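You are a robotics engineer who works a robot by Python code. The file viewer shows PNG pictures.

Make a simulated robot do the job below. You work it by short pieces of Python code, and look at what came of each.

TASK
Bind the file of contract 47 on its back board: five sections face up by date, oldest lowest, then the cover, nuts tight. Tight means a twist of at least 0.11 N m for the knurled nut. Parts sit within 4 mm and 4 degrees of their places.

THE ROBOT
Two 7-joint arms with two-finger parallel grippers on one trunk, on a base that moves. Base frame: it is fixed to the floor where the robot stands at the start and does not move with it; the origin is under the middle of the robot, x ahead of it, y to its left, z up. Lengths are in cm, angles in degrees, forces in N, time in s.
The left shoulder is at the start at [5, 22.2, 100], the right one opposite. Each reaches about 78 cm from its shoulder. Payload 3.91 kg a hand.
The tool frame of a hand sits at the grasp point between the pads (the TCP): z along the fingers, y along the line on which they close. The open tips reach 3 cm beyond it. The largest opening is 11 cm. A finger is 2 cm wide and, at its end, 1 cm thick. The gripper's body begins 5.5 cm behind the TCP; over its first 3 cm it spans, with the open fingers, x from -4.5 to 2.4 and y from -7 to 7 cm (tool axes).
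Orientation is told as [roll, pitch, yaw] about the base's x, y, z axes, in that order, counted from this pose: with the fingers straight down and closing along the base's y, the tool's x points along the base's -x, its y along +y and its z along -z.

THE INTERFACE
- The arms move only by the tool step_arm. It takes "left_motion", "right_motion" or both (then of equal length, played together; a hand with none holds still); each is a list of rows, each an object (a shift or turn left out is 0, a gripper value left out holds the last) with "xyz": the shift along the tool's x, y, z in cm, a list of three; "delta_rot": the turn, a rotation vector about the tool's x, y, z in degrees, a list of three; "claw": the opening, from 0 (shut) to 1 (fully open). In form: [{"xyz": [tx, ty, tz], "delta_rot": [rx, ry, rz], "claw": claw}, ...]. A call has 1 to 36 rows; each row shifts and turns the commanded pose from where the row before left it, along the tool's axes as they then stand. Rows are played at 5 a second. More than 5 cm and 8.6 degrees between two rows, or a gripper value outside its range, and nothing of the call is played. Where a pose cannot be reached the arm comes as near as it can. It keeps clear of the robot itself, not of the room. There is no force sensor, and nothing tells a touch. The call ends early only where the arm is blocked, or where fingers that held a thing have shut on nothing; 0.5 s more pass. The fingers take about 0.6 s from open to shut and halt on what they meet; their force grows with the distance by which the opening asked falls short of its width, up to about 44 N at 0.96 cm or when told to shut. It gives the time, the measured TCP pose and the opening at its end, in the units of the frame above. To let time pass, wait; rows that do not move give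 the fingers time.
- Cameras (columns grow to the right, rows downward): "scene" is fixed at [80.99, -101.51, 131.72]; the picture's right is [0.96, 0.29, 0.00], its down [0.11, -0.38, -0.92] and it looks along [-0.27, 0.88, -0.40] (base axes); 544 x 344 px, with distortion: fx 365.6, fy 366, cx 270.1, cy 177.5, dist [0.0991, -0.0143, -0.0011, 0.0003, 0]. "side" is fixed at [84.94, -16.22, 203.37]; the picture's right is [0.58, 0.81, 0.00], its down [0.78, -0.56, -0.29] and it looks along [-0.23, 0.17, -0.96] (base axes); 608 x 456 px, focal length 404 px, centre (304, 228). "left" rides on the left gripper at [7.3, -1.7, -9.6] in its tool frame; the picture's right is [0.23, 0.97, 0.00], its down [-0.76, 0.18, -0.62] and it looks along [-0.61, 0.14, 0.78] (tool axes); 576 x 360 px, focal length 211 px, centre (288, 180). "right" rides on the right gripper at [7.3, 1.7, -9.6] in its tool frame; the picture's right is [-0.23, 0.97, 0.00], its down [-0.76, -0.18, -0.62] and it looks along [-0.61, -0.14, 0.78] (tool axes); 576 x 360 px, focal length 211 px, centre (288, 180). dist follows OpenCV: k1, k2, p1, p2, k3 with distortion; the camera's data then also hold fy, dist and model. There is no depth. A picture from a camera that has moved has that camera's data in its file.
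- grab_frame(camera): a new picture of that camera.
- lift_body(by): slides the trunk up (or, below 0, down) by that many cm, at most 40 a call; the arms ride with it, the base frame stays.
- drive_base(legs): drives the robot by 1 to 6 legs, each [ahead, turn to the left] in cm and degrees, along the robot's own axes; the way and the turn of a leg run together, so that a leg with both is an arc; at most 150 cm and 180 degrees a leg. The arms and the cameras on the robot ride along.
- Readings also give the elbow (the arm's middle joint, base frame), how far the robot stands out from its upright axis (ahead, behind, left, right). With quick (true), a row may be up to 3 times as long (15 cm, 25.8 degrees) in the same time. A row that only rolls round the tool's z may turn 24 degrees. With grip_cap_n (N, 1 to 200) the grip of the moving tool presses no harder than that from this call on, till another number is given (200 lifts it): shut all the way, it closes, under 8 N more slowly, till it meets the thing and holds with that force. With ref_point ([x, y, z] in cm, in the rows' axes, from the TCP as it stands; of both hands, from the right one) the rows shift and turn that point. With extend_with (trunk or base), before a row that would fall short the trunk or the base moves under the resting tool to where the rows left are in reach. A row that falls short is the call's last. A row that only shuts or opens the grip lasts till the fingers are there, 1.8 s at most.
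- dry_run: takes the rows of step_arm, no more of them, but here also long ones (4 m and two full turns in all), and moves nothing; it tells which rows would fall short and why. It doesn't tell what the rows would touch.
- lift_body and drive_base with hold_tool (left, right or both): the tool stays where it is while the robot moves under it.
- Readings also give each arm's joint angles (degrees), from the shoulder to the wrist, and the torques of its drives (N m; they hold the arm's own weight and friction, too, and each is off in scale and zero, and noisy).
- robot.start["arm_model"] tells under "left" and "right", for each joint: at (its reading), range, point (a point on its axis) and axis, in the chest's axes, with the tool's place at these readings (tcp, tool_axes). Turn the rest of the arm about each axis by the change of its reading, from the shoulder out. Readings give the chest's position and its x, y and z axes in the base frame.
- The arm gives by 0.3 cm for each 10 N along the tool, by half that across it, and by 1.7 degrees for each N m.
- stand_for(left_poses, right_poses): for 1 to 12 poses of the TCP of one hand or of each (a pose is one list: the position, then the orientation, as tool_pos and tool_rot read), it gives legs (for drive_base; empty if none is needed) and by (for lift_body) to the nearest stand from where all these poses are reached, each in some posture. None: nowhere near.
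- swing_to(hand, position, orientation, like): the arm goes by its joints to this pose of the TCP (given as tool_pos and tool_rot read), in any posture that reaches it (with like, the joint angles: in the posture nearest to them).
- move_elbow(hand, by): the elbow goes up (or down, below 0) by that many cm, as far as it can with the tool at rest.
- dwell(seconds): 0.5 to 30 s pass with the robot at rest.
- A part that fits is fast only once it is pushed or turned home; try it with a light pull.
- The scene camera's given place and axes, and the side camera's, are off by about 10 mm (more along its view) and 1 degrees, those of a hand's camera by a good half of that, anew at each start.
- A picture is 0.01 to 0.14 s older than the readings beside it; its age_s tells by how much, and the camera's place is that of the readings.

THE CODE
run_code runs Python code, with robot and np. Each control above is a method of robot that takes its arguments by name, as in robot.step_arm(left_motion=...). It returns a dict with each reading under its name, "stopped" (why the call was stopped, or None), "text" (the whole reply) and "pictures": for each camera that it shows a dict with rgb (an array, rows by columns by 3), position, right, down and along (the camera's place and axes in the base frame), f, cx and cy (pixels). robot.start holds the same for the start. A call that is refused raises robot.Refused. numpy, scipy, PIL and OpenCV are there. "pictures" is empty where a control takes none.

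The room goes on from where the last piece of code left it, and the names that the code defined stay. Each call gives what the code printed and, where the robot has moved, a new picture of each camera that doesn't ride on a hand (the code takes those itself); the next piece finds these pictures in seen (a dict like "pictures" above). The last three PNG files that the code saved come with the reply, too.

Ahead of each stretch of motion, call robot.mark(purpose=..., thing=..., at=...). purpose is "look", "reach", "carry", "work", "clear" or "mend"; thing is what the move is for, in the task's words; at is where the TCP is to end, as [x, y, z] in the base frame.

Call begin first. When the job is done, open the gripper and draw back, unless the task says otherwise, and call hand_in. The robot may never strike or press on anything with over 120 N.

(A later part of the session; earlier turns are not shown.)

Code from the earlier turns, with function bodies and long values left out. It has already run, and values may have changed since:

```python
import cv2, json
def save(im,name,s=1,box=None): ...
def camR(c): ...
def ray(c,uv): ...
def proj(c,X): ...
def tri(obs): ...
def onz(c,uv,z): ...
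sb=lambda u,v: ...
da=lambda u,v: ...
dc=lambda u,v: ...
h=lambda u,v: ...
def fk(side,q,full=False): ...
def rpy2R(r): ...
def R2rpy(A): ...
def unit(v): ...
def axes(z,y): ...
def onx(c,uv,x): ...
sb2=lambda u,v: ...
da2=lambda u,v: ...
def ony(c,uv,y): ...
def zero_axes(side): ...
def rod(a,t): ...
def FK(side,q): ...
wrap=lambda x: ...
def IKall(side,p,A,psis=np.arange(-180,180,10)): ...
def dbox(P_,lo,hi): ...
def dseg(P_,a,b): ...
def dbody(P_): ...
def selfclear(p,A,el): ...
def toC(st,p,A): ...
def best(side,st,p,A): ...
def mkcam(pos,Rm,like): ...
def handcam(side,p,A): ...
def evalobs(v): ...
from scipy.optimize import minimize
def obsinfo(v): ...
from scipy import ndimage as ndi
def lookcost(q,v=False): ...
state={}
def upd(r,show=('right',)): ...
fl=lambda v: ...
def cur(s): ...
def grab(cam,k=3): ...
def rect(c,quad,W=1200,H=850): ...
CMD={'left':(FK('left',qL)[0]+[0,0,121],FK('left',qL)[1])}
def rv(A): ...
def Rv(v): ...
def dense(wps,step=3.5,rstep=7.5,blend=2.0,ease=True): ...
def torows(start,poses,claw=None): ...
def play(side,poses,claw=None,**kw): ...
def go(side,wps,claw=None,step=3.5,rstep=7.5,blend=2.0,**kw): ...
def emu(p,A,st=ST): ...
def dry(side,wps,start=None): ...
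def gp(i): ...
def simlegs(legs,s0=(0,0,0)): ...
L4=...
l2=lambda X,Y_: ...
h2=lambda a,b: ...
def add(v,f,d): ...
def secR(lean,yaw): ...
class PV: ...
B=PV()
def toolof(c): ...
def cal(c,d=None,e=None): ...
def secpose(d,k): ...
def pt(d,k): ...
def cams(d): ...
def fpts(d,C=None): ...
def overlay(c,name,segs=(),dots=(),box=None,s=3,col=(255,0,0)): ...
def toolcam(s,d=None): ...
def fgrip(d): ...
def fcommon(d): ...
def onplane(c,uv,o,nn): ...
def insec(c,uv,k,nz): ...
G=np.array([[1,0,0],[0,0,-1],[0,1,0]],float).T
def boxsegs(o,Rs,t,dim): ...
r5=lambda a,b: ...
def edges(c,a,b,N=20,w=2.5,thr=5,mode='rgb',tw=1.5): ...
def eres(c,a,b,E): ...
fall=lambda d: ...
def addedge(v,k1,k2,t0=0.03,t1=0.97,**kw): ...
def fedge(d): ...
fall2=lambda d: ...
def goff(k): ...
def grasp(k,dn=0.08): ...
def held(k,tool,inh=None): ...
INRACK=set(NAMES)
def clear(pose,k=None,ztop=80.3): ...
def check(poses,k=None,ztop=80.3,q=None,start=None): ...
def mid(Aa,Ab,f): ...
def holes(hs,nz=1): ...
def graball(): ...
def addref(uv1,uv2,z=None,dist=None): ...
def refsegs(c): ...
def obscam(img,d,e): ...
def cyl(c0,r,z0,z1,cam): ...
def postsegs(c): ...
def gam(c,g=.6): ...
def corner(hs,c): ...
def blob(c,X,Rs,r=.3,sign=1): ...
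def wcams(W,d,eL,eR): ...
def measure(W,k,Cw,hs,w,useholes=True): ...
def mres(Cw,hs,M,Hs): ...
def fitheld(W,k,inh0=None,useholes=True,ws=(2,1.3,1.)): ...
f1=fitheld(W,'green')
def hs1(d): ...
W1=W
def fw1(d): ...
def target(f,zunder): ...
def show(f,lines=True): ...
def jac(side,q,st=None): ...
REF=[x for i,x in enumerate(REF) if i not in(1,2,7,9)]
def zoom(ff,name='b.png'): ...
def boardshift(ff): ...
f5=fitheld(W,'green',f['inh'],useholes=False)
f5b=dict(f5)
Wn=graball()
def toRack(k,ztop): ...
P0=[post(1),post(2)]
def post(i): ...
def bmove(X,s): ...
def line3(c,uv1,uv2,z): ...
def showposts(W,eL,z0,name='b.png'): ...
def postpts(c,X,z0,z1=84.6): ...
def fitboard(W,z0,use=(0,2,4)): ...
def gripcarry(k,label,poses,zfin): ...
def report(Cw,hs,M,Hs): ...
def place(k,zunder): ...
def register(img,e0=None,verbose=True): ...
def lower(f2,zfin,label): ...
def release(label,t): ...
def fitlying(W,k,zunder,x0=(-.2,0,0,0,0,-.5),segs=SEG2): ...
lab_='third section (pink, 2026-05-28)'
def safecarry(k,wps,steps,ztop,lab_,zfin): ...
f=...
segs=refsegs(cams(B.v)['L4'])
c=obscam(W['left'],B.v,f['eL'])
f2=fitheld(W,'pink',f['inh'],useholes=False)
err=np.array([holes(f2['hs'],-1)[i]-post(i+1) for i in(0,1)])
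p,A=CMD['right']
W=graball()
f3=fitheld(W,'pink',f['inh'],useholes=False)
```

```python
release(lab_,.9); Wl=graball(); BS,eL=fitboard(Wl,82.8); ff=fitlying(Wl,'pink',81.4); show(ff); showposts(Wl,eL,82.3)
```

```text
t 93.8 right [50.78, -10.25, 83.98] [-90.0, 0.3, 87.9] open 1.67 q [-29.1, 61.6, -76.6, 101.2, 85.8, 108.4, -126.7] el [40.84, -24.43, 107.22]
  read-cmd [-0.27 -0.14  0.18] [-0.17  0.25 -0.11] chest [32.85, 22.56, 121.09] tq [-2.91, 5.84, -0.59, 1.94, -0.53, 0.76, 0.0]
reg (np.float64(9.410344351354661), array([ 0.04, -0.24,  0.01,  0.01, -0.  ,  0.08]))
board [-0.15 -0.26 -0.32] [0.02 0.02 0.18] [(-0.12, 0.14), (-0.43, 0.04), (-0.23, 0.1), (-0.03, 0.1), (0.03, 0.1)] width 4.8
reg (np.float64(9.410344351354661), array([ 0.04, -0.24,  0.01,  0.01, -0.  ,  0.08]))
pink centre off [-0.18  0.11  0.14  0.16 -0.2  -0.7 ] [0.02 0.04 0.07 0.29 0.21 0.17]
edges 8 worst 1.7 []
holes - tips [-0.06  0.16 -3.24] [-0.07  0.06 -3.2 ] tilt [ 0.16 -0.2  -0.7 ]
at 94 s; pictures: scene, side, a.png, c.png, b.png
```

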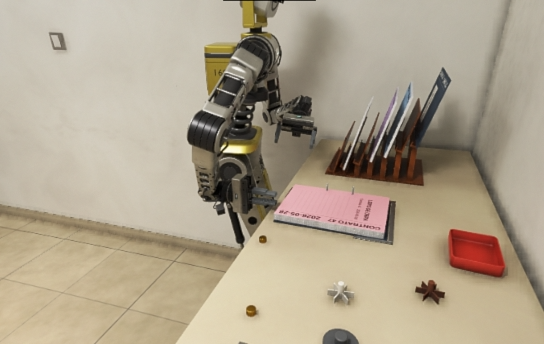

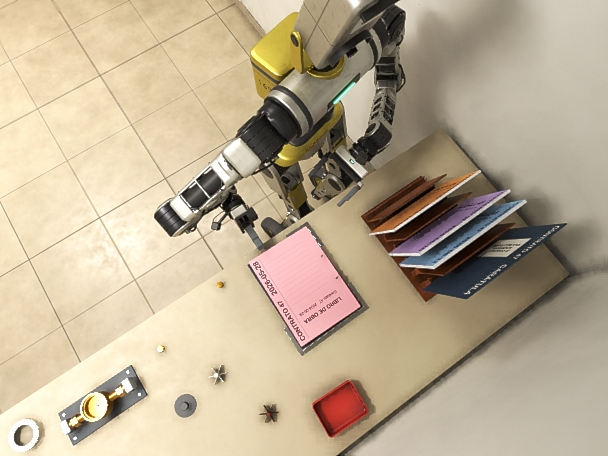

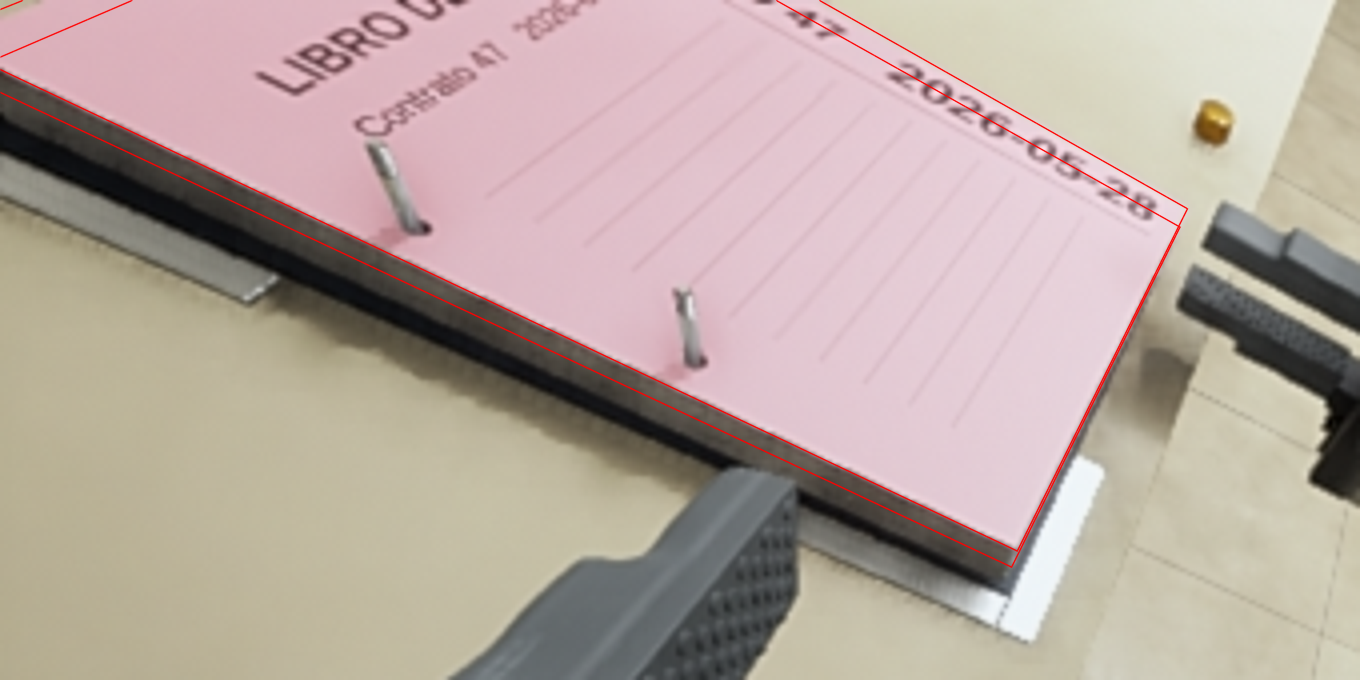

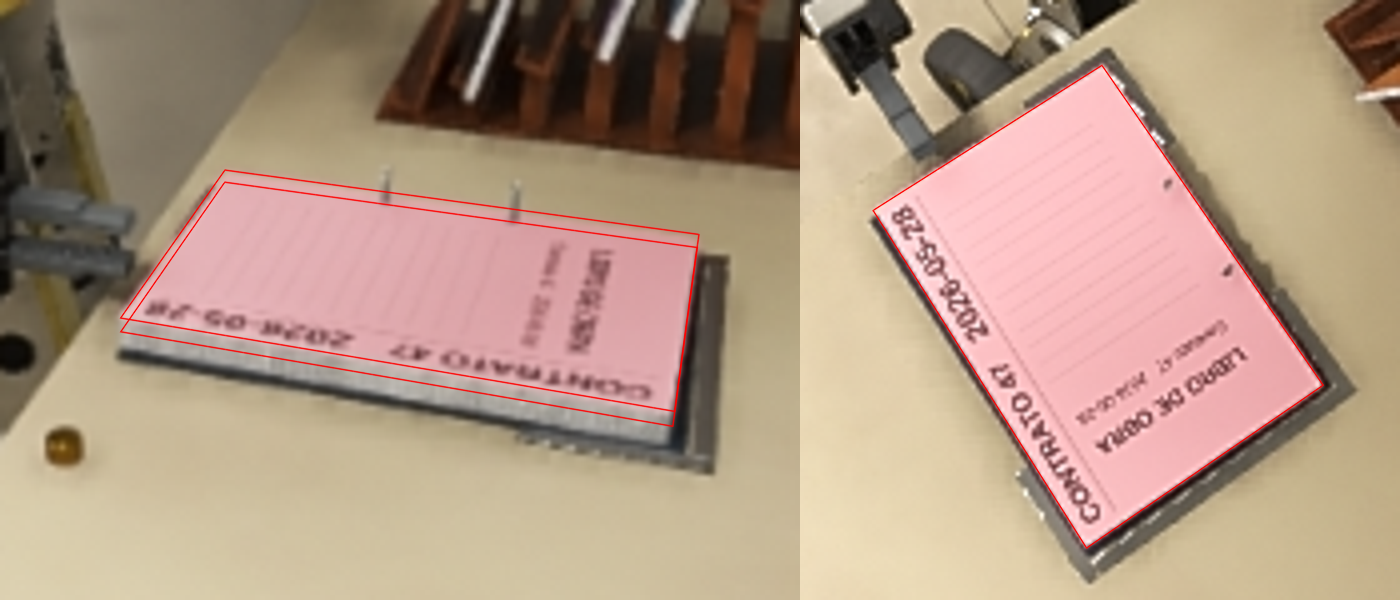

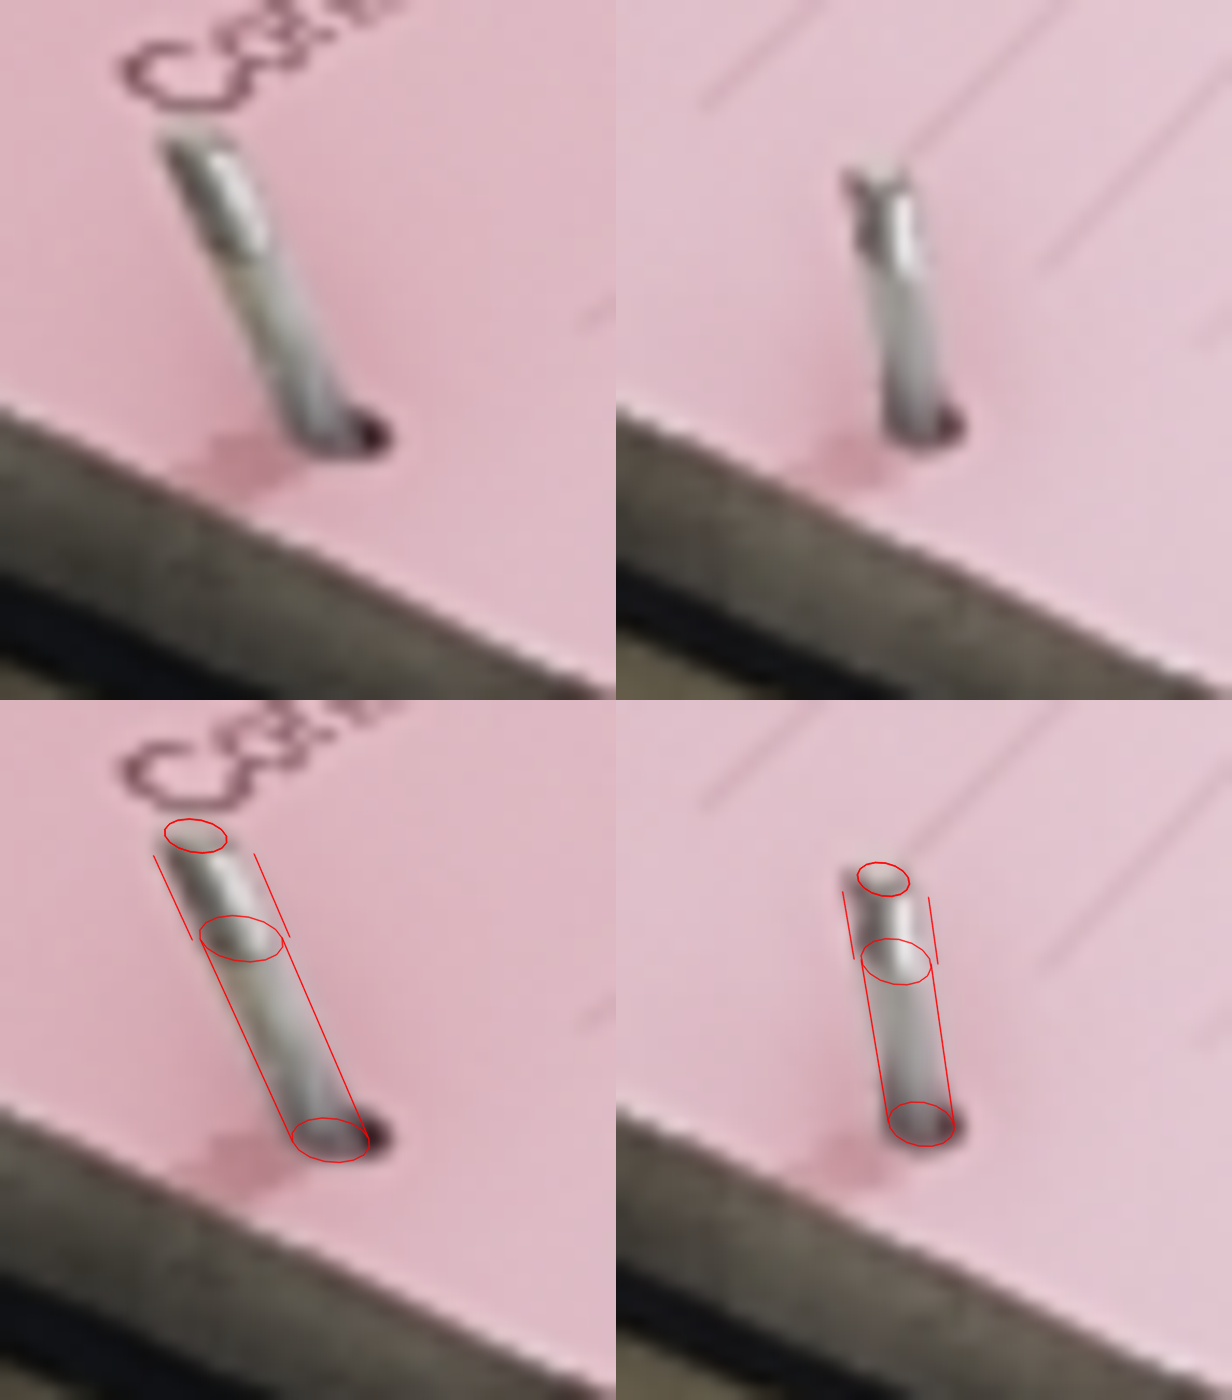

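```python
PATCH=[((256,157),(10,6),80.15),((56,72),(10,5),80.15),((215,141),(10,5),80.15),((406,58),(10,10),0),((410,104),(12,12),0),((501,144),(12,12),0),((264,189),(7,9),80),((270,130),(5,8),80.15),((15,54),(10,4),80.15)]
def hp(img):
    g=np.log(img['rgb'].astype(np.float32).mean(2)+20); g=cv2.resize(g,None,fx=4,fy=4,interpolation=cv2.INTER_CUBIC); return cv2.GaussianBlur(g,(0,0),2)-cv2.GaussianBlur(g,(0,0),6)
HP4=hp(L4)
def pshift(h0,h1,uv,hs,w=3):
    a,b=uv; T=h0[4*(b-hs[1]):4*(b+hs[1]),4*(a-hs[0]):4*(a+hs[0])]; I=h1[4*(b-hs[1]-w):4*(b+hs[1]+w),4*(a-hs[0]-w):4*(a+hs[0]+w)]
    m=cv2.matchTemplate(I,T,cv2.TM_CCOEFF_NORMED); return m
def register(img,e0=None,verbose=True):
    h1=hp(img); c0=cams(B.v)['L4']; Ms=[(onz(c0,uv,z),np.array(uv,float),ndi.spline_filter(pshift(HP4,h1,uv,hs).astype(float))) for uv,hs,z in PATCH]
    sc=lambda e:np.array([ndi.map_coordinates(m,(12+4*(proj(obscam(img,B.v,e),X)-uv))[::-1,None],prefilter=False,mode='nearest')[0] for X,uv,m in Ms])
    mu=np.array([.03,-.01,-.03,0,0,0]); sg=np.array([.06]*3+[.12]*3)
    cost=lambda e:60*(1-sc(e)).sum()+.5*(((e-mu)/sg)**2).sum()
    r=min([minimize(cost,e,method='BFGS') for e in(mu,np.array([0,0,-.07,-.08,-.1,.04]))],key=lambda r:r.fun)
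    if verbose: print('reg',r.x,sc(r.x))
    return r.x
for nm,im,old in [('W1',W1['left'],f1['eL']),('f5',f5['W']['left'],f5['eL']),('f3',f3['W']['left'],f3['eL']),('Wn',Wn['left'],f5b['eL']),('Wl',Wl['left'],eL)]:
    e=register(im); print(nm,[proj(obscam(im,B.v,e),X)-proj(obscam(im,B.v,old),X) for X in P0])
BS=np.array([-.11,-.07,-.03]); fitboard(Wn,81.4); BS,eL=fitboard(Wl,82.8); ff=fitlying(Wl,'pink',81.4)
poses=toRack('blue',82.3); check(poses,ztop=82.3); d=dry('right',poses); print(d['text'])
if 'every row' in d['text']:
    lab_='fourth section (blue, 2026-08-11)'
    p1,A1=grasp('blue'); robot.mark(purpose='reach',thing=lab_,at=fl(p1))
    r=play('right',poses,claw=[None]*4+[0.22]*(len(poses)-4))
Wb=graball(); overlay(cal(Wb['right']),'a.png',boxsegs(*secpose(B.v,'blue')),box=(100,0,576,300),s=2); fitboard(Wb,82.8,use=(0,4))
```

```text
reg [ 0.04 -0.03 -0.02  0.   -0.04 -0.  ] [0.91 0.97 0.95 0.05 0.03 0.99 0.98 0.94 0.97]
W1 [array([0.03, 0.18]), array([-0.03,  0.1 ])]
reg [ 0.03 -0.04 -0.    0.04 -0.04  0.02] [ 0.89  0.96  0.94 -0.02  0.07  0.96  0.97  0.92  0.96]
f5 [array([-0.09,  0.04]), array([-0.11, -0.  ])]
reg [ 0.07 -0.01 -0.01  0.03  0.01 -0.01] [ 0.91  0.96  0.9  -0.07 -0.19  0.99  0.99  0.94  0.96]
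f3 [array([0.02, 0.16]), array([0.09, 0.15])]
reg [ 0.06 -0.02  0.03  0.12  0.11  0.04] [0.91 0.9  0.95 0.22 0.09 0.99 0.94 0.96 0.92]
Wn [array([ 0., -0.]), array([ 0.05, -0.02])]
reg [0.05 0.01 0.05 0.04 0.05 0.03] [ 0.9   0.89  0.92  0.65 -0.11  0.99  0.95  0.95  0.89]
Wl [array([ 1.04, -1.28]), array([ 1.51, -1.17])]
board [-0.11 -0.06 -0.06] [0.02 0.02 0.18] [(0.06, 0.06), (0.16, 0.07), (0.11, 0.07), (-0.09, 0.05), (0.1, 0.12)] width 5.0
board [-0.14 -0.05 -0.03] [0.02 0.02 0.18] [(0.08, 0.05), (0.2, 0.09), (0.15, 0.07), (-0.12, 0.09), (0.13, 0.1)] width 4.8
pink centre off [-0.26 -0.04 -0.06  0.01 -0.09 -1.01] [0.02 0.04 0.07 0.29 0.21 0.17]
edges 8 worst 0.9 []
holes - tips [-0.09  0.02 -3.45] [-0.1  -0.12 -3.42] tilt [ 0.01 -0.09 -1.01]
23 rows {'sec': (0.9, 20), 'rest': (0.8, 21), 'table': (2.6, 0), 'posts': (8.2, 13), 'stack': (1.0, 0), 'left': (14.7, 13), 'body': (9.8, 0)}
 qmin [ -33.   50.  -79.   80.  -15.   50. -141.] qmax [ 52.  88. -50. 115.  85. 110. -86.] end [ 52.  50. -64.  81. -15.  50. -86.] self 7.7
every row is in reach
t 98.7 right [86.86, 19.68, 104.04] [-89.9, 75.0, 178.7] open 2.36 q [49.3, 49.1, -59.9, 80.8, -19.2, 50.6, -83.5] el [62.89, -15.71, 108.09]
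  read-cmd [ 0.    0.06 -0.05] [-0.03 -0.06  0.06] chest [32.86, 22.47, 121.08] tq [12.17, 3.79, 6.52, 2.01, 0.7, 0.04, 0.02]
board [-0.14 -0.06 -0.12] [0.02 0.02 0.19] [(0.04, 0.05), (0.13, 0.07), (-0.1, 0.08), (0.11, 0.06)] width 5.2
at 99 s; pictures: scene, side, a.png
```

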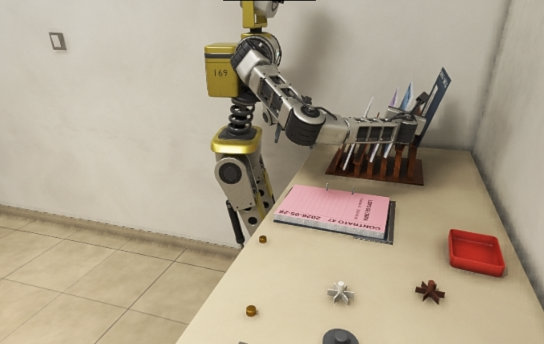

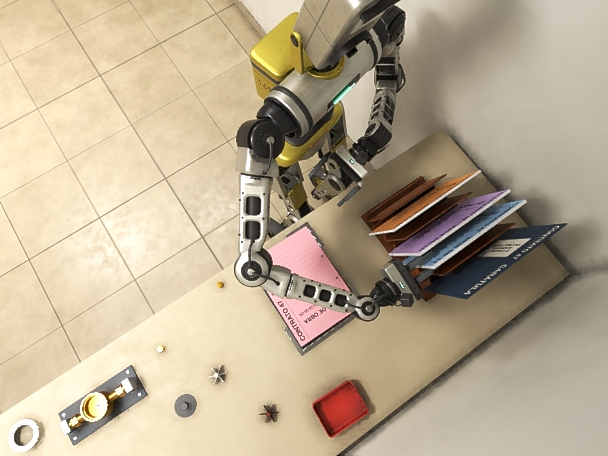

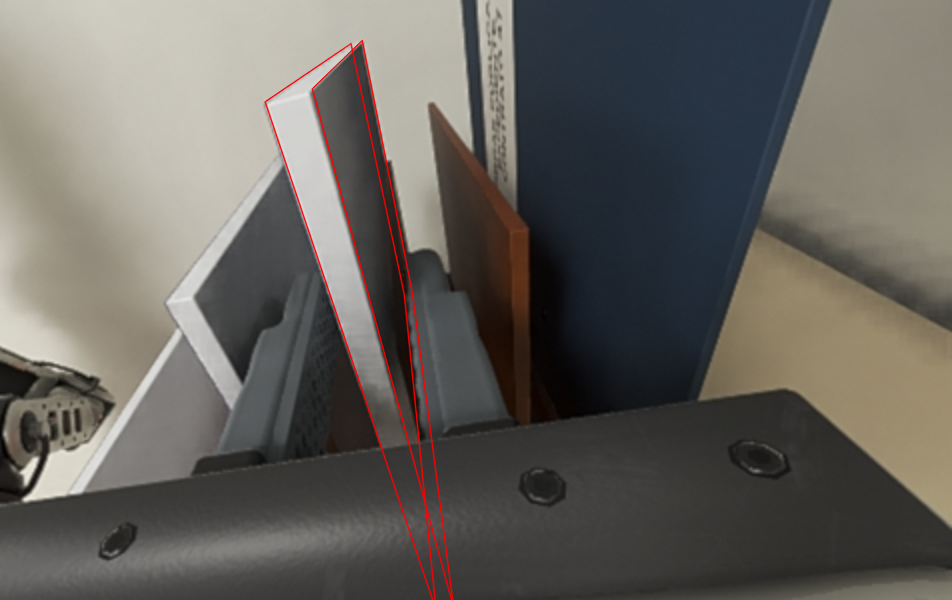

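```python
PATCH=[x for i,x in enumerate(PATCH) if i not in(3,4)]
BS=np.array([-.135,-.058,-.06])
ROLL={'blue':4.2,'orange':7.5,'cover':8.}
def place(k,zunder,roll=0):
    t,dim=secpose(B.v,k)[2:]; v=rod([0,0,1],np.radians(-1.45+BS[2]))@[1,0,0]; nz=np.array([0,0,1.]); Rs=Rv(-roll*v)@np.array([np.cross(v,nz),v,nz]).T
    m=(post(1)+post(2))/2; o=np.array([m[0],m[1],zunder])+Rs@[dim[0]/2-dim[2],0,t/2]
    return o+Rs@goff(k),Rs@G
def target(f,zunder,off=(0,0)):
    o,Rs=f['hs'][:2]; o2,Rs2=held(f['k'],place(f['k'],zunder,ROLL.get(f['k'],0)))[:2]; dR=Rs2@Rs.T; p,A=f['cmd']
    return o2+dR@(p-o)+[off[0],off[1],0],dR@A
INRACK.discard('blue')
ph,Ah=place('blue',85.5,ROLL['blue']); ph=ph+[.15,0.08,0]; Ah=Rv([0,0,-.25])@Ah; U_,N_,V_=A1[:,0],-A1[:,1],A1[:,2]
wps=[(p1+2.2*U_+.3*N_,A1),(p1+3*U_+.7*N_-5*V_,A1),(p1+3*U_+.7*N_-32.5*V_,A1),(np.array([75,-16.5,101.]),mid(A1,Ah,.3)),(ph+[0,0,4],Ah),(ph,Ah)]
if safecarry('blue',wps,[1.5,2.5,3.5,3.5,3.5,1.4],82.3,lab_,83.5):
    W=graball(); f=fitheld(W,'blue'); show(f)
```

```text
31 rows {'sec': (1.2, 3), 'rest': (-0.7, 0), 'table': (1.0, 30), 'posts': (0.7, 30), 'stack': (3.1, 25), 'left': (9.7, 26), 'body': (10.7, 27)}
 qmin [ -65.   50. -138.   47.  -18.   50. -134.] qmax [ 54.  94. -26. 119.  81. 100. -82.] end [ -56.   61.  -35.  111.   80.   87. -132.] self 9.2
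every row is in reach
t 99.3 right [86.88, 19.64, 104.04] [-89.9, 75.0, 178.7] open 0.78 q [49.3, 49.1, -59.9, 80.8, -19.2, 50.5, -83.5] el [62.89, -15.71, 108.09]
  read-cmd [ 0.02  0.02 -0.05] [-0.03 -0.06  0.06] chest [32.86, 22.46, 121.08] tq [11.71, 3.04, 6.02, 2.37, 0.73, 0.2, 0.07]
t 106.1 right [56.44, -10.37, 87.04] [-90.0, 4.1, 88.7] open 0.78 q [-14.0, 71.1, -87.9, 111.4, 92.4, 107.3, -132.5] el [45.79, -25.67, 109.9]
  read-cmd [-0.07 -0.07  0.1 ] [ 0.1  -0.    0.46] chest [32.88, 22.45, 121.08] tq [-0.32, 7.55, 1.08, 3.18, -1.29, 1.91, 0.1]
eL [ 0.04  0.   -0.02 -0.04 -0.05 -0.01] inh [ 0.05 -0.04 -0.08 -0.12 -0.57 -0.19] eR [-0.05 -0.04  0.05 -0.   -0.   -0.01]
edges 15 worst 1.2 [('left', array([ 0.1 , -0.01])), ('left', array([-0.02, -0.04])), ('side', array([0.08, 0.16])), ('side', array([ 0.3 , -0.12]))]
holes - tips [-0.22  0.04  0.83] [-0.22  0.14  0.83] tilt [-4.23  0.23  0.73]
at 106 s; pictures: scene, side, a.png, c.png, b.png
```

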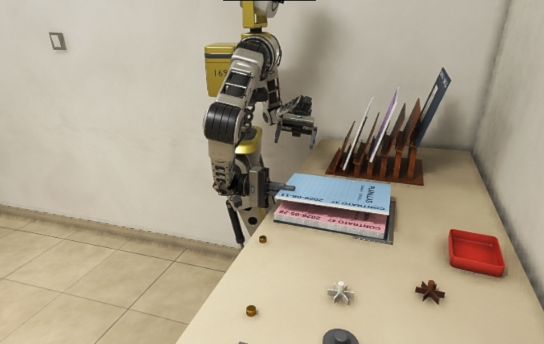

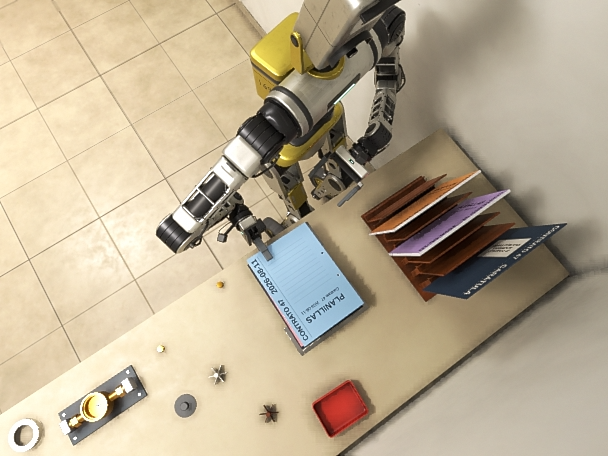

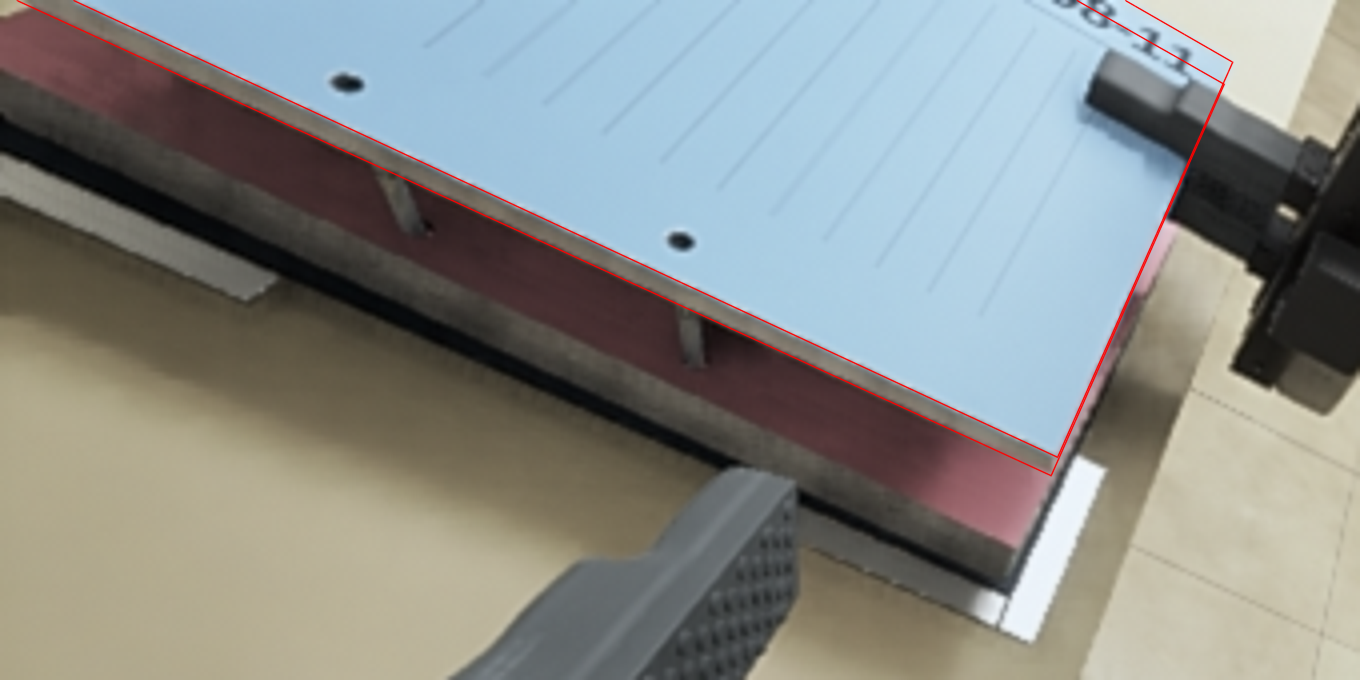

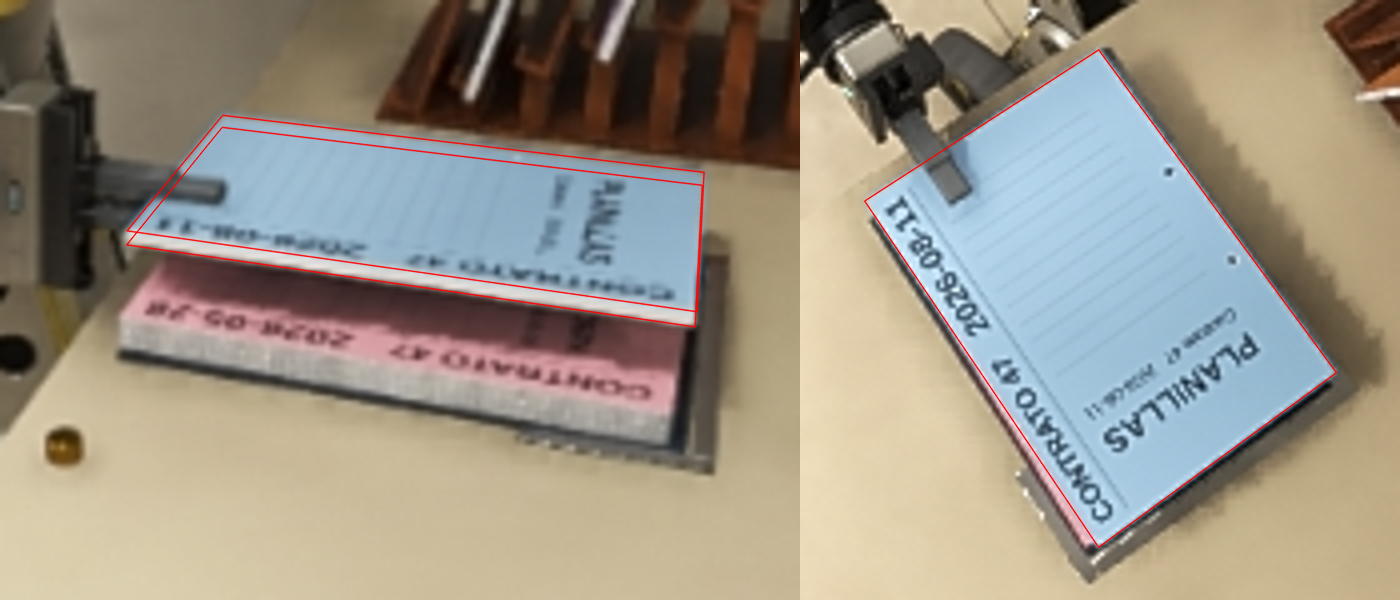

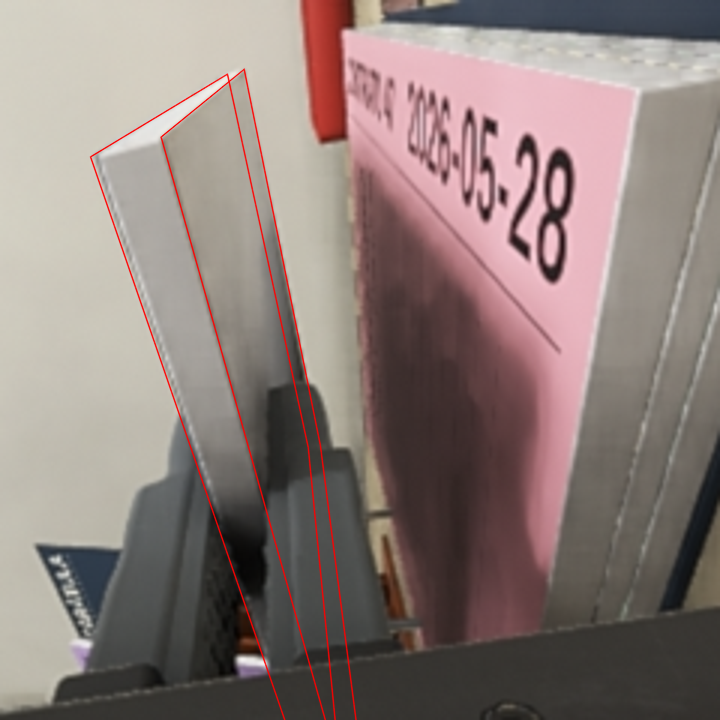

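```python
B.v['blue'][5]=.81
def biased(f,z,b=(-.04,.045,.2)):
    p,A=target(f,z,b[:2]); m=(post(1)+post(2))/2; R_z=Rv([0,0,b[2]]); return m+R_z@(p-m),R_z@A
r=go('right',[biased(f,85.2),biased(f,84.5)],step=.35,blend=1.2)
W=graball(); f2=fitheld(W,'blue',f['inh'],useholes=True); zoom(f2)
```

```text
t 107.5 right [56.45, -10.27, 85.78] [-90.1, 4.1, 87.7] open 0.78 q [-13.8, 68.7, -87.2, 108.6, 93.4, 107.1, -131.9] el [45.08, -25.15, 108.69]
  read-cmd [-0.11 -0.06  0.01] [ 0.06  0.05 -0.01] chest [32.88, 22.45, 121.08] tq [0.29, 7.19, 0.99, 2.87, -1.24, 1.73, 0.23]
eL [ 0.04  0.01 -0.   -0.02 -0.04 -0.01] inh [ 0.03 -0.05 -0.07 -0.19 -0.49 -0.04] eR [-0.02  0.03  0.04  0.01  0.02 -0.01]
edges 15 worst 1.8 [('left', array([ 0.07, -0.01])), ('left', array([ 0.  , -0.01])), ('side', array([-0.05,  0.16])), ('side', array([-0.03,  0.05]))]
holes - tips [ 0.1  -0.01 -0.39] [ 0.1  -0.05 -0.39] tilt [-4.04  0.24 -0.35]
at 108 s; pictures: scene, side, b.png
```

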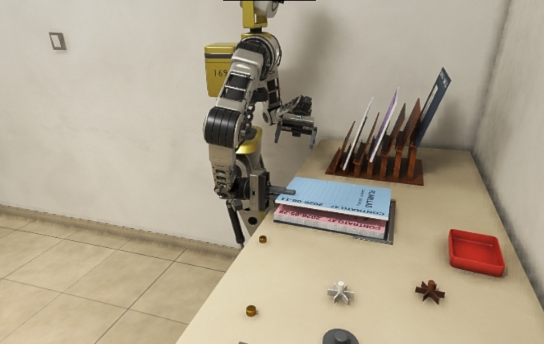

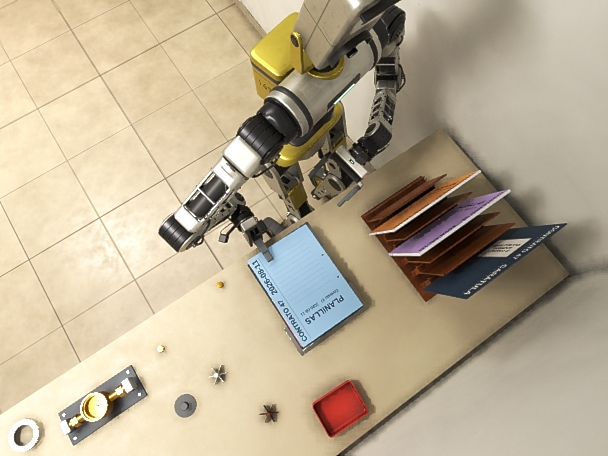

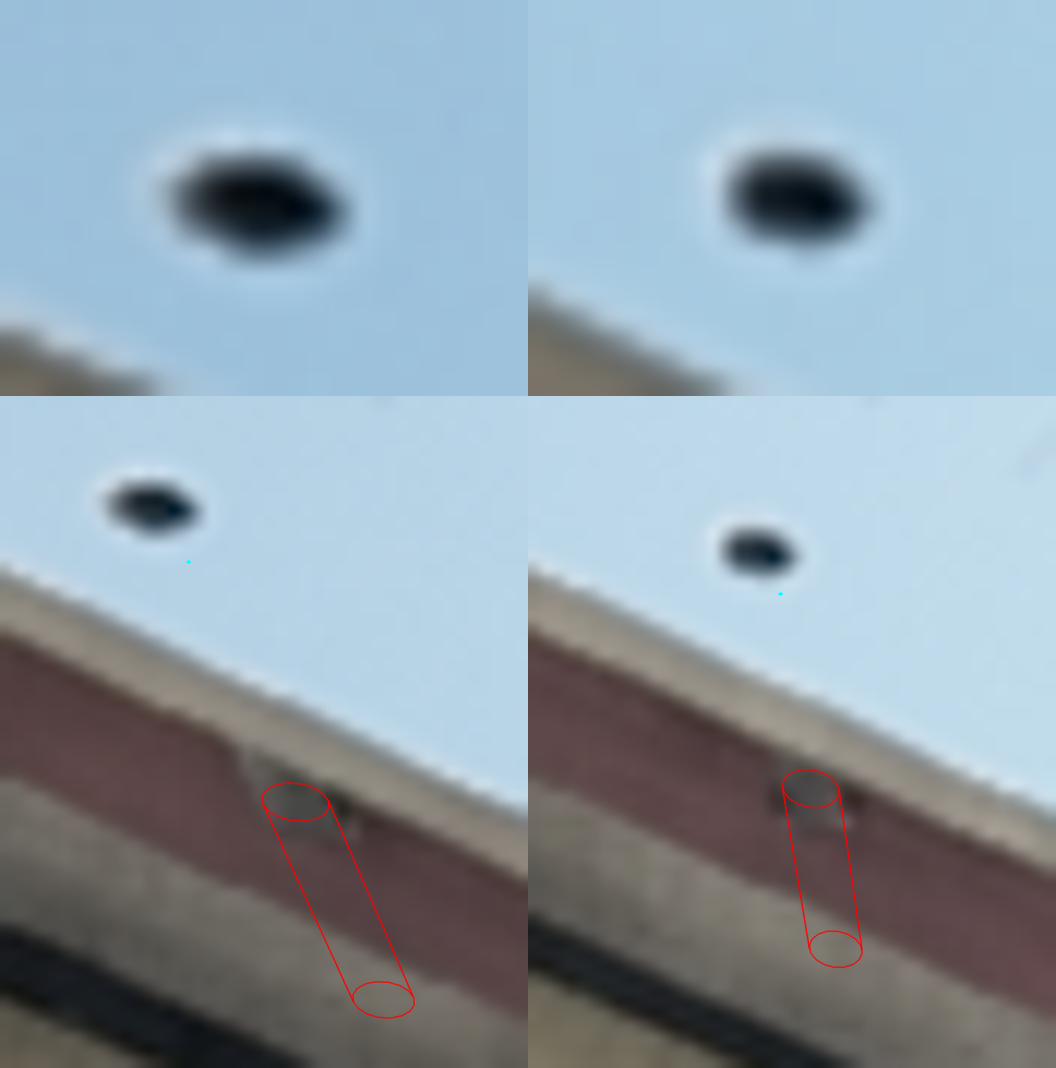

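```python
def lower2(f2,zfin,extra=(-.04,-.01)):
    t7=state['right_joint torques'][6]; p,A=CMD['right']; e=np.mean([holes(f2['hs'],-1)[i]-post(i+1) for i in(0,1)],0); z=post(1)[2]+e[2]
    c=np.r_[-e[:2]+extra,0]
    go('right',[(p+c+[0,0,-.15],A),(p+c+[0,0,zfin-z],A)],step=[.15,.3],blend=1)
    W=graball(); f3=fitheld(W,f2['k'],f2['inh'],useholes=False); zz=max(holes(f3['hs'],-1)[i][2] for i in(0,1))
    return f3,(state['right_joint torques'][6]>t7-.25 and zz<zfin+.2)
f3,ok=lower2(f2,83.5)
if ok:
    release(lab_,.81); Wl=graball(); fitboard(Wl,83.6); ff=fitlying(Wl,'blue',82.3); show(ff); showposts(Wl,ff['eL'],83.1)
else: zoom(f3)
```

```text
t 109.4 right [56.37, -10.26, 85.06] [-90.1, 4.2, 87.5] open 0.78 q [-13.8, 67.2, -87.0, 106.9, 93.8, 106.9, -131.6] el [44.83, -24.76, 108.3]
  read-cmd [-0.05 -0.07  0.19] [-0.04  0.05 -0.21] chest [32.88, 22.43, 121.08] tq [-0.04, 7.77, 0.82, 3.42, -1.69, 1.67, 0.2]
eL [ 0.04 -0.   -0.01 -0.02 -0.05 -0.01] inh [ 0.03 -0.04 -0.09 -0.17 -0.5  -0.09] eR [-0.02 -0.02  0.01 -0.    0.03 -0.02]
edges 15 worst 1.6 []
holes - tips [ 0.07 -0.01 -1.29] [ 0.07 -0.08 -1.3 ] tilt [-4.24  0.32 -0.55]
t 112.0 right [50.96, -10.07, 84.73] [-90.0, 4.1, 88.0] open 1.59 q [-27.6, 63.1, -79.0, 103.5, 86.1, 109.4, -131.8] el [41.37, -24.73, 107.68]
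  read-cmd [-0.17 -0.09  0.07] [0.06 0.15 0.29] chest [32.86, 22.46, 121.09] tq [-2.17, 6.23, -0.93, 2.69, -0.55, 0.8, 0.02]
board [-0.1  -0.07 -0.04] [0.02 0.02 0.17] [(0.06, 0.04), (0.16, 0.09), (0.13, 0.07), (-0.05, 0.03), (0.06, 0.06)] width 5.2
blue centre off [-0.3  -0.01 -0.03  0.01 -0.14 -0.97] [0.02 0.04 0.07 0.29 0.2  0.16]
edges 8 worst 0.9 []
holes - tips [-0.14  0.05 -2.53] [-0.14 -0.08 -2.49] tilt [ 0.01 -0.14 -0.97]
at 112 s; pictures: scene, side, a.png, c.png, b.png
```

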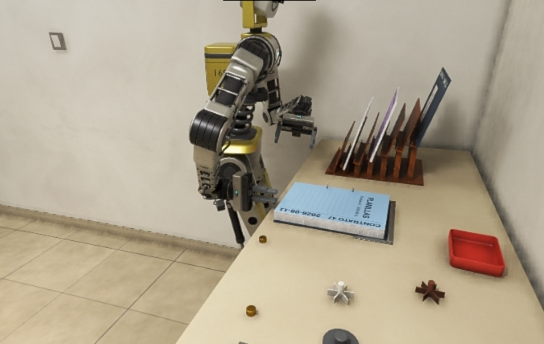

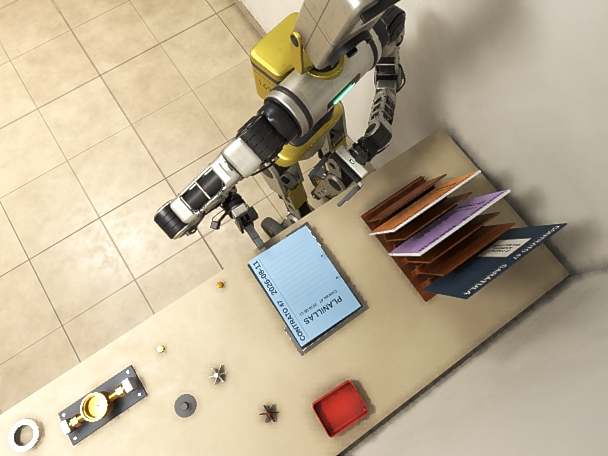

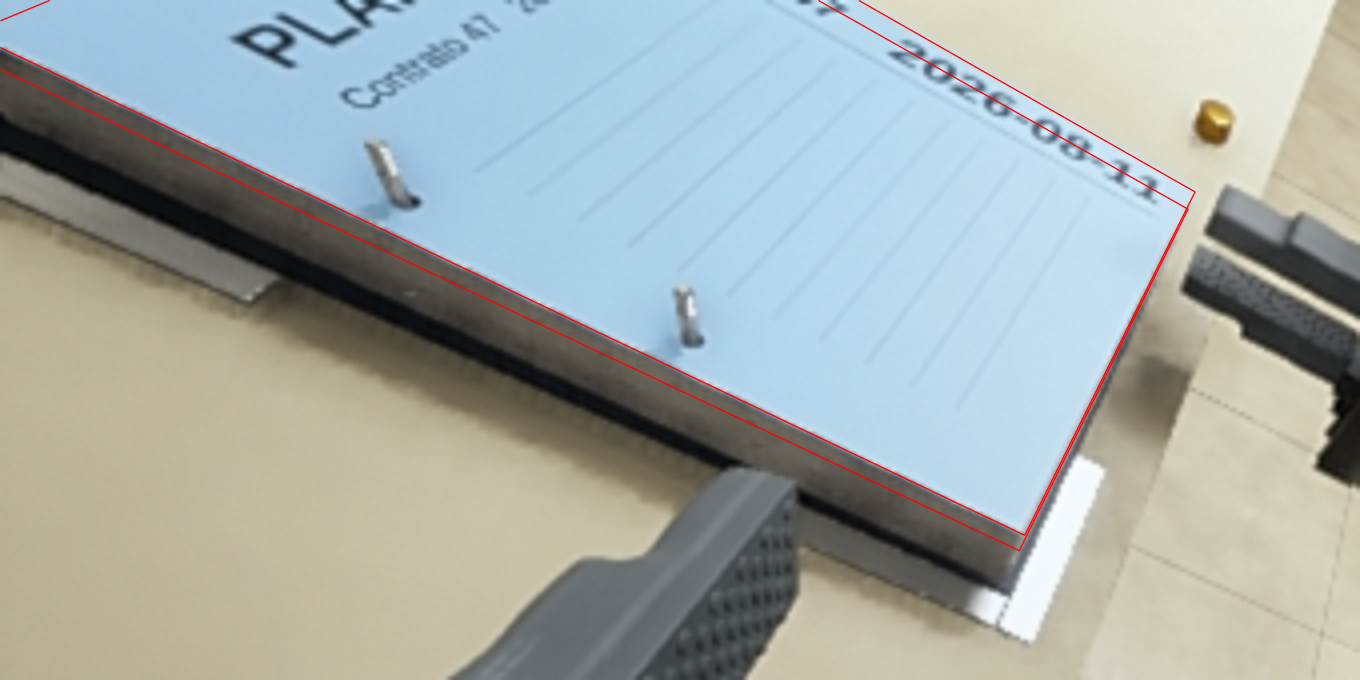

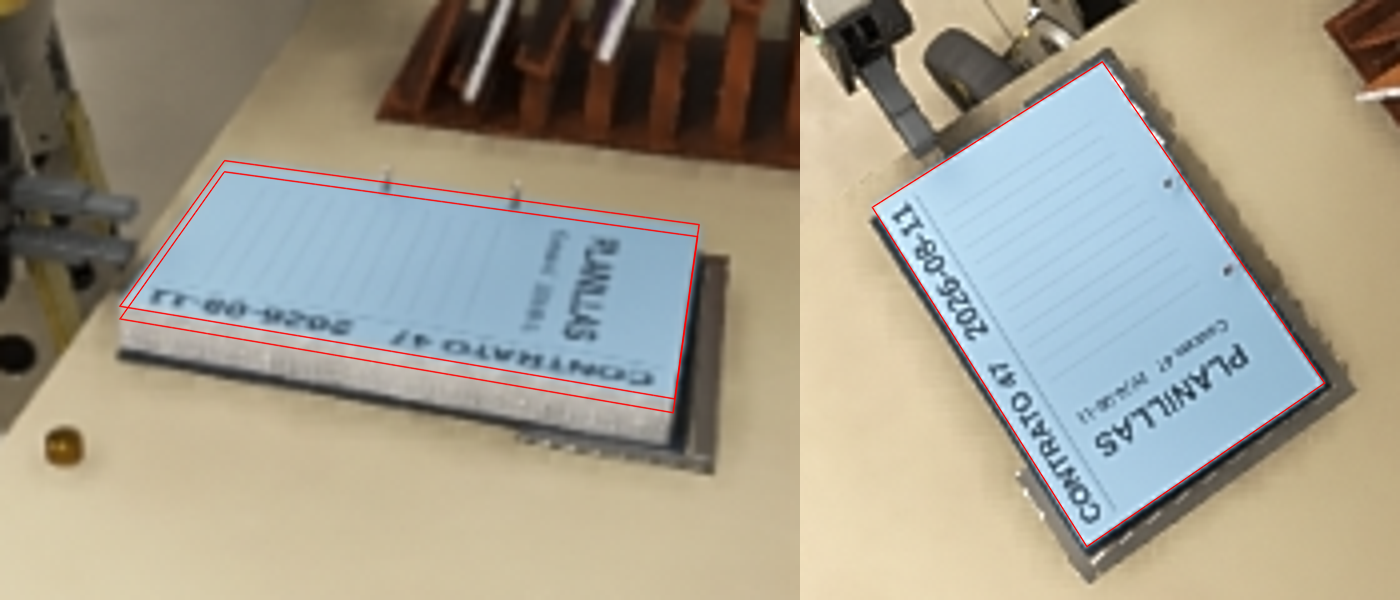

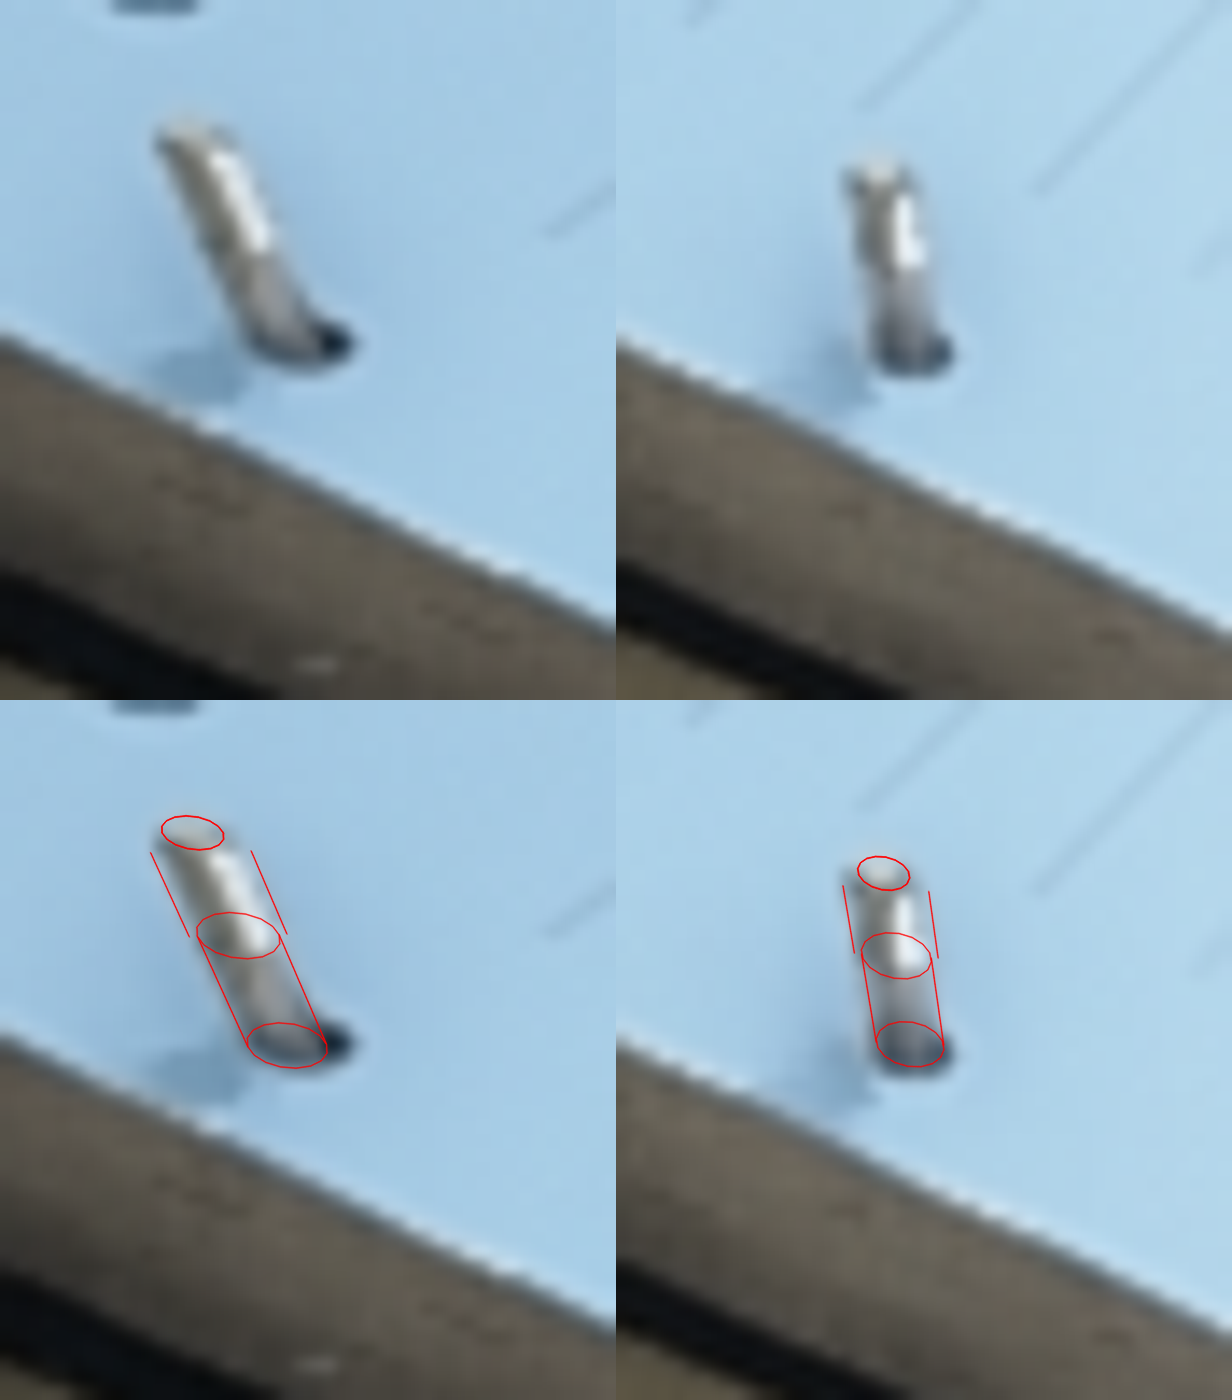

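```python
BS=np.array([-.12,-.065,-.05])
poses=toRack('orange',83.1); check(poses,ztop=83.1); d=dry('right',poses); print(d['text'])
assert 'every row' in d['text'] and min(clear(p)['posts'] for p in poses)>2
lab_='fifth section (orange, 2026-10-06)'
p1,A1=grasp('orange'); robot.mark(purpose='reach',thing=lab_,at=fl(p1))
r=play('right',poses,claw=[None]*4+[0.2]*(len(poses)-4))
INRACK.discard('orange')
ph,Ah=place('orange',85.5,ROLL['orange']); ph=ph+[.2,0.1,0]; Ah=Rv([0,0,-.4])@Ah; U_,N_,V_=A1[:,0],-A1[:,1],A1[:,2]
wps=[(p1+2.5*U_+.3*N_,A1),(p1+5*U_+.7*N_-6*V_,A1),(p1+6*U_+.7*N_-32*V_,A1),(np.array([68,-16,99.5]),mid(A1,Ah,.3)),(ph+[0,0,3.5],Ah),(ph,Ah)]
if safecarry('orange',wps,[1.5,2.5,3.5,3.5,3.5,1.4],83.1,lab_,83.5):
    W=graball(); f=fitheld(W,'orange'); show(f)
```

```text
23 rows {'sec': (1.0, 19), 'rest': (0.8, 22), 'table': (3.4, 0), 'posts': (5.1, 15), 'stack': (0.9, 0), 'left': (6.5, 21), 'body': (9.5, 3)}
 qmin [ -39.   60.  -83.  105.  -10.   36. -148.] qmax [  30.   86.  -38.  115.   86.  112. -104.] end [  30.   60.  -62.  106.  -10.   36. -104.] self 7.4
every row is in reach
t 117.0 right [73.79, 19.9, 98.19] [-90.8, 74.6, 178.0] open 2.17 q [26.0, 58.6, -55.8, 105.8, -15.1, 37.3, -98.9] el [55.84, -20.22, 106.31]
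  read-cmd [ 0.06 -0.03  0.1 ] [0.22 0.23 0.15] chest [32.86, 22.46, 121.05] tq [8.2, 4.96, 5.3, 3.42, 0.55, 0.37, 0.04]
31 rows {'sec': (4.2, 19), 'rest': (-0.7, 0), 'table': (1.3, 30), 'posts': (0.6, 30), 'stack': (2.2, 30), 'left': (6.6, 0), 'body': (10.4, 28)}
 qmin [ -48.   59.  -79.   80.  -17.   36. -139.] qmax [ 26.  98. -22. 119.  90. 106. -93.] end [ -25.   71.  -75.  113.   90.  104. -137.] self 9.1
every row is in reach
t 117.6 right [73.84, 19.89, 98.2] [-89.1, 74.8, 179.4] open 0.58 q [26.2, 58.9, -56.0, 106.2, -15.4, 36.7, -98.8] el [55.81, -20.32, 106.58]
  read-cmd [ 0.11 -0.04  0.11] [-0.24  0.04 -0.09] chest [32.87, 22.46, 121.05] tq [7.52, 4.96, 5.31, 3.92, 0.58, 0.65, 0.17]
t 124.3 right [56.57, -10.4, 87.54] [-89.9, 7.6, 88.3] open 0.58 q [-13.0, 71.7, -88.9, 112.6, 92.7, 107.8, -136.5] el [46.16, -25.66, 110.21]
  read-cmd [-0.01 -0.2  -0.08] [-0.1   0.1   0.19] chest [32.81, 22.44, 121.24] tq [0.18, 7.33, 0.52, 2.81, -1.16, 1.48, 0.18]
eL [ 0.04  0.02  0.01 -0.03 -0.04 -0.  ] inh [-0.07 -0.04 -0.13 -0.12  0.27 -0.04] eR [-0.02  0.01  0.04  0.01 -0.03 -0.02]
edges 15 worst 2.0 [('left', array([ 0.03, -0.01])), ('left', array([0.08, 0.06])), ('side', array([-0.11, -0.02])), ('side', array([ 0.34, -0.02]))]
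holes - tips [ 0.15 -0.12  0.66] [ 0.14 -0.19  0.67] tilt [-7.61  0.32 -0.54]
at 124 s; pictures: scene, side, a.png, c.png, b.png
```

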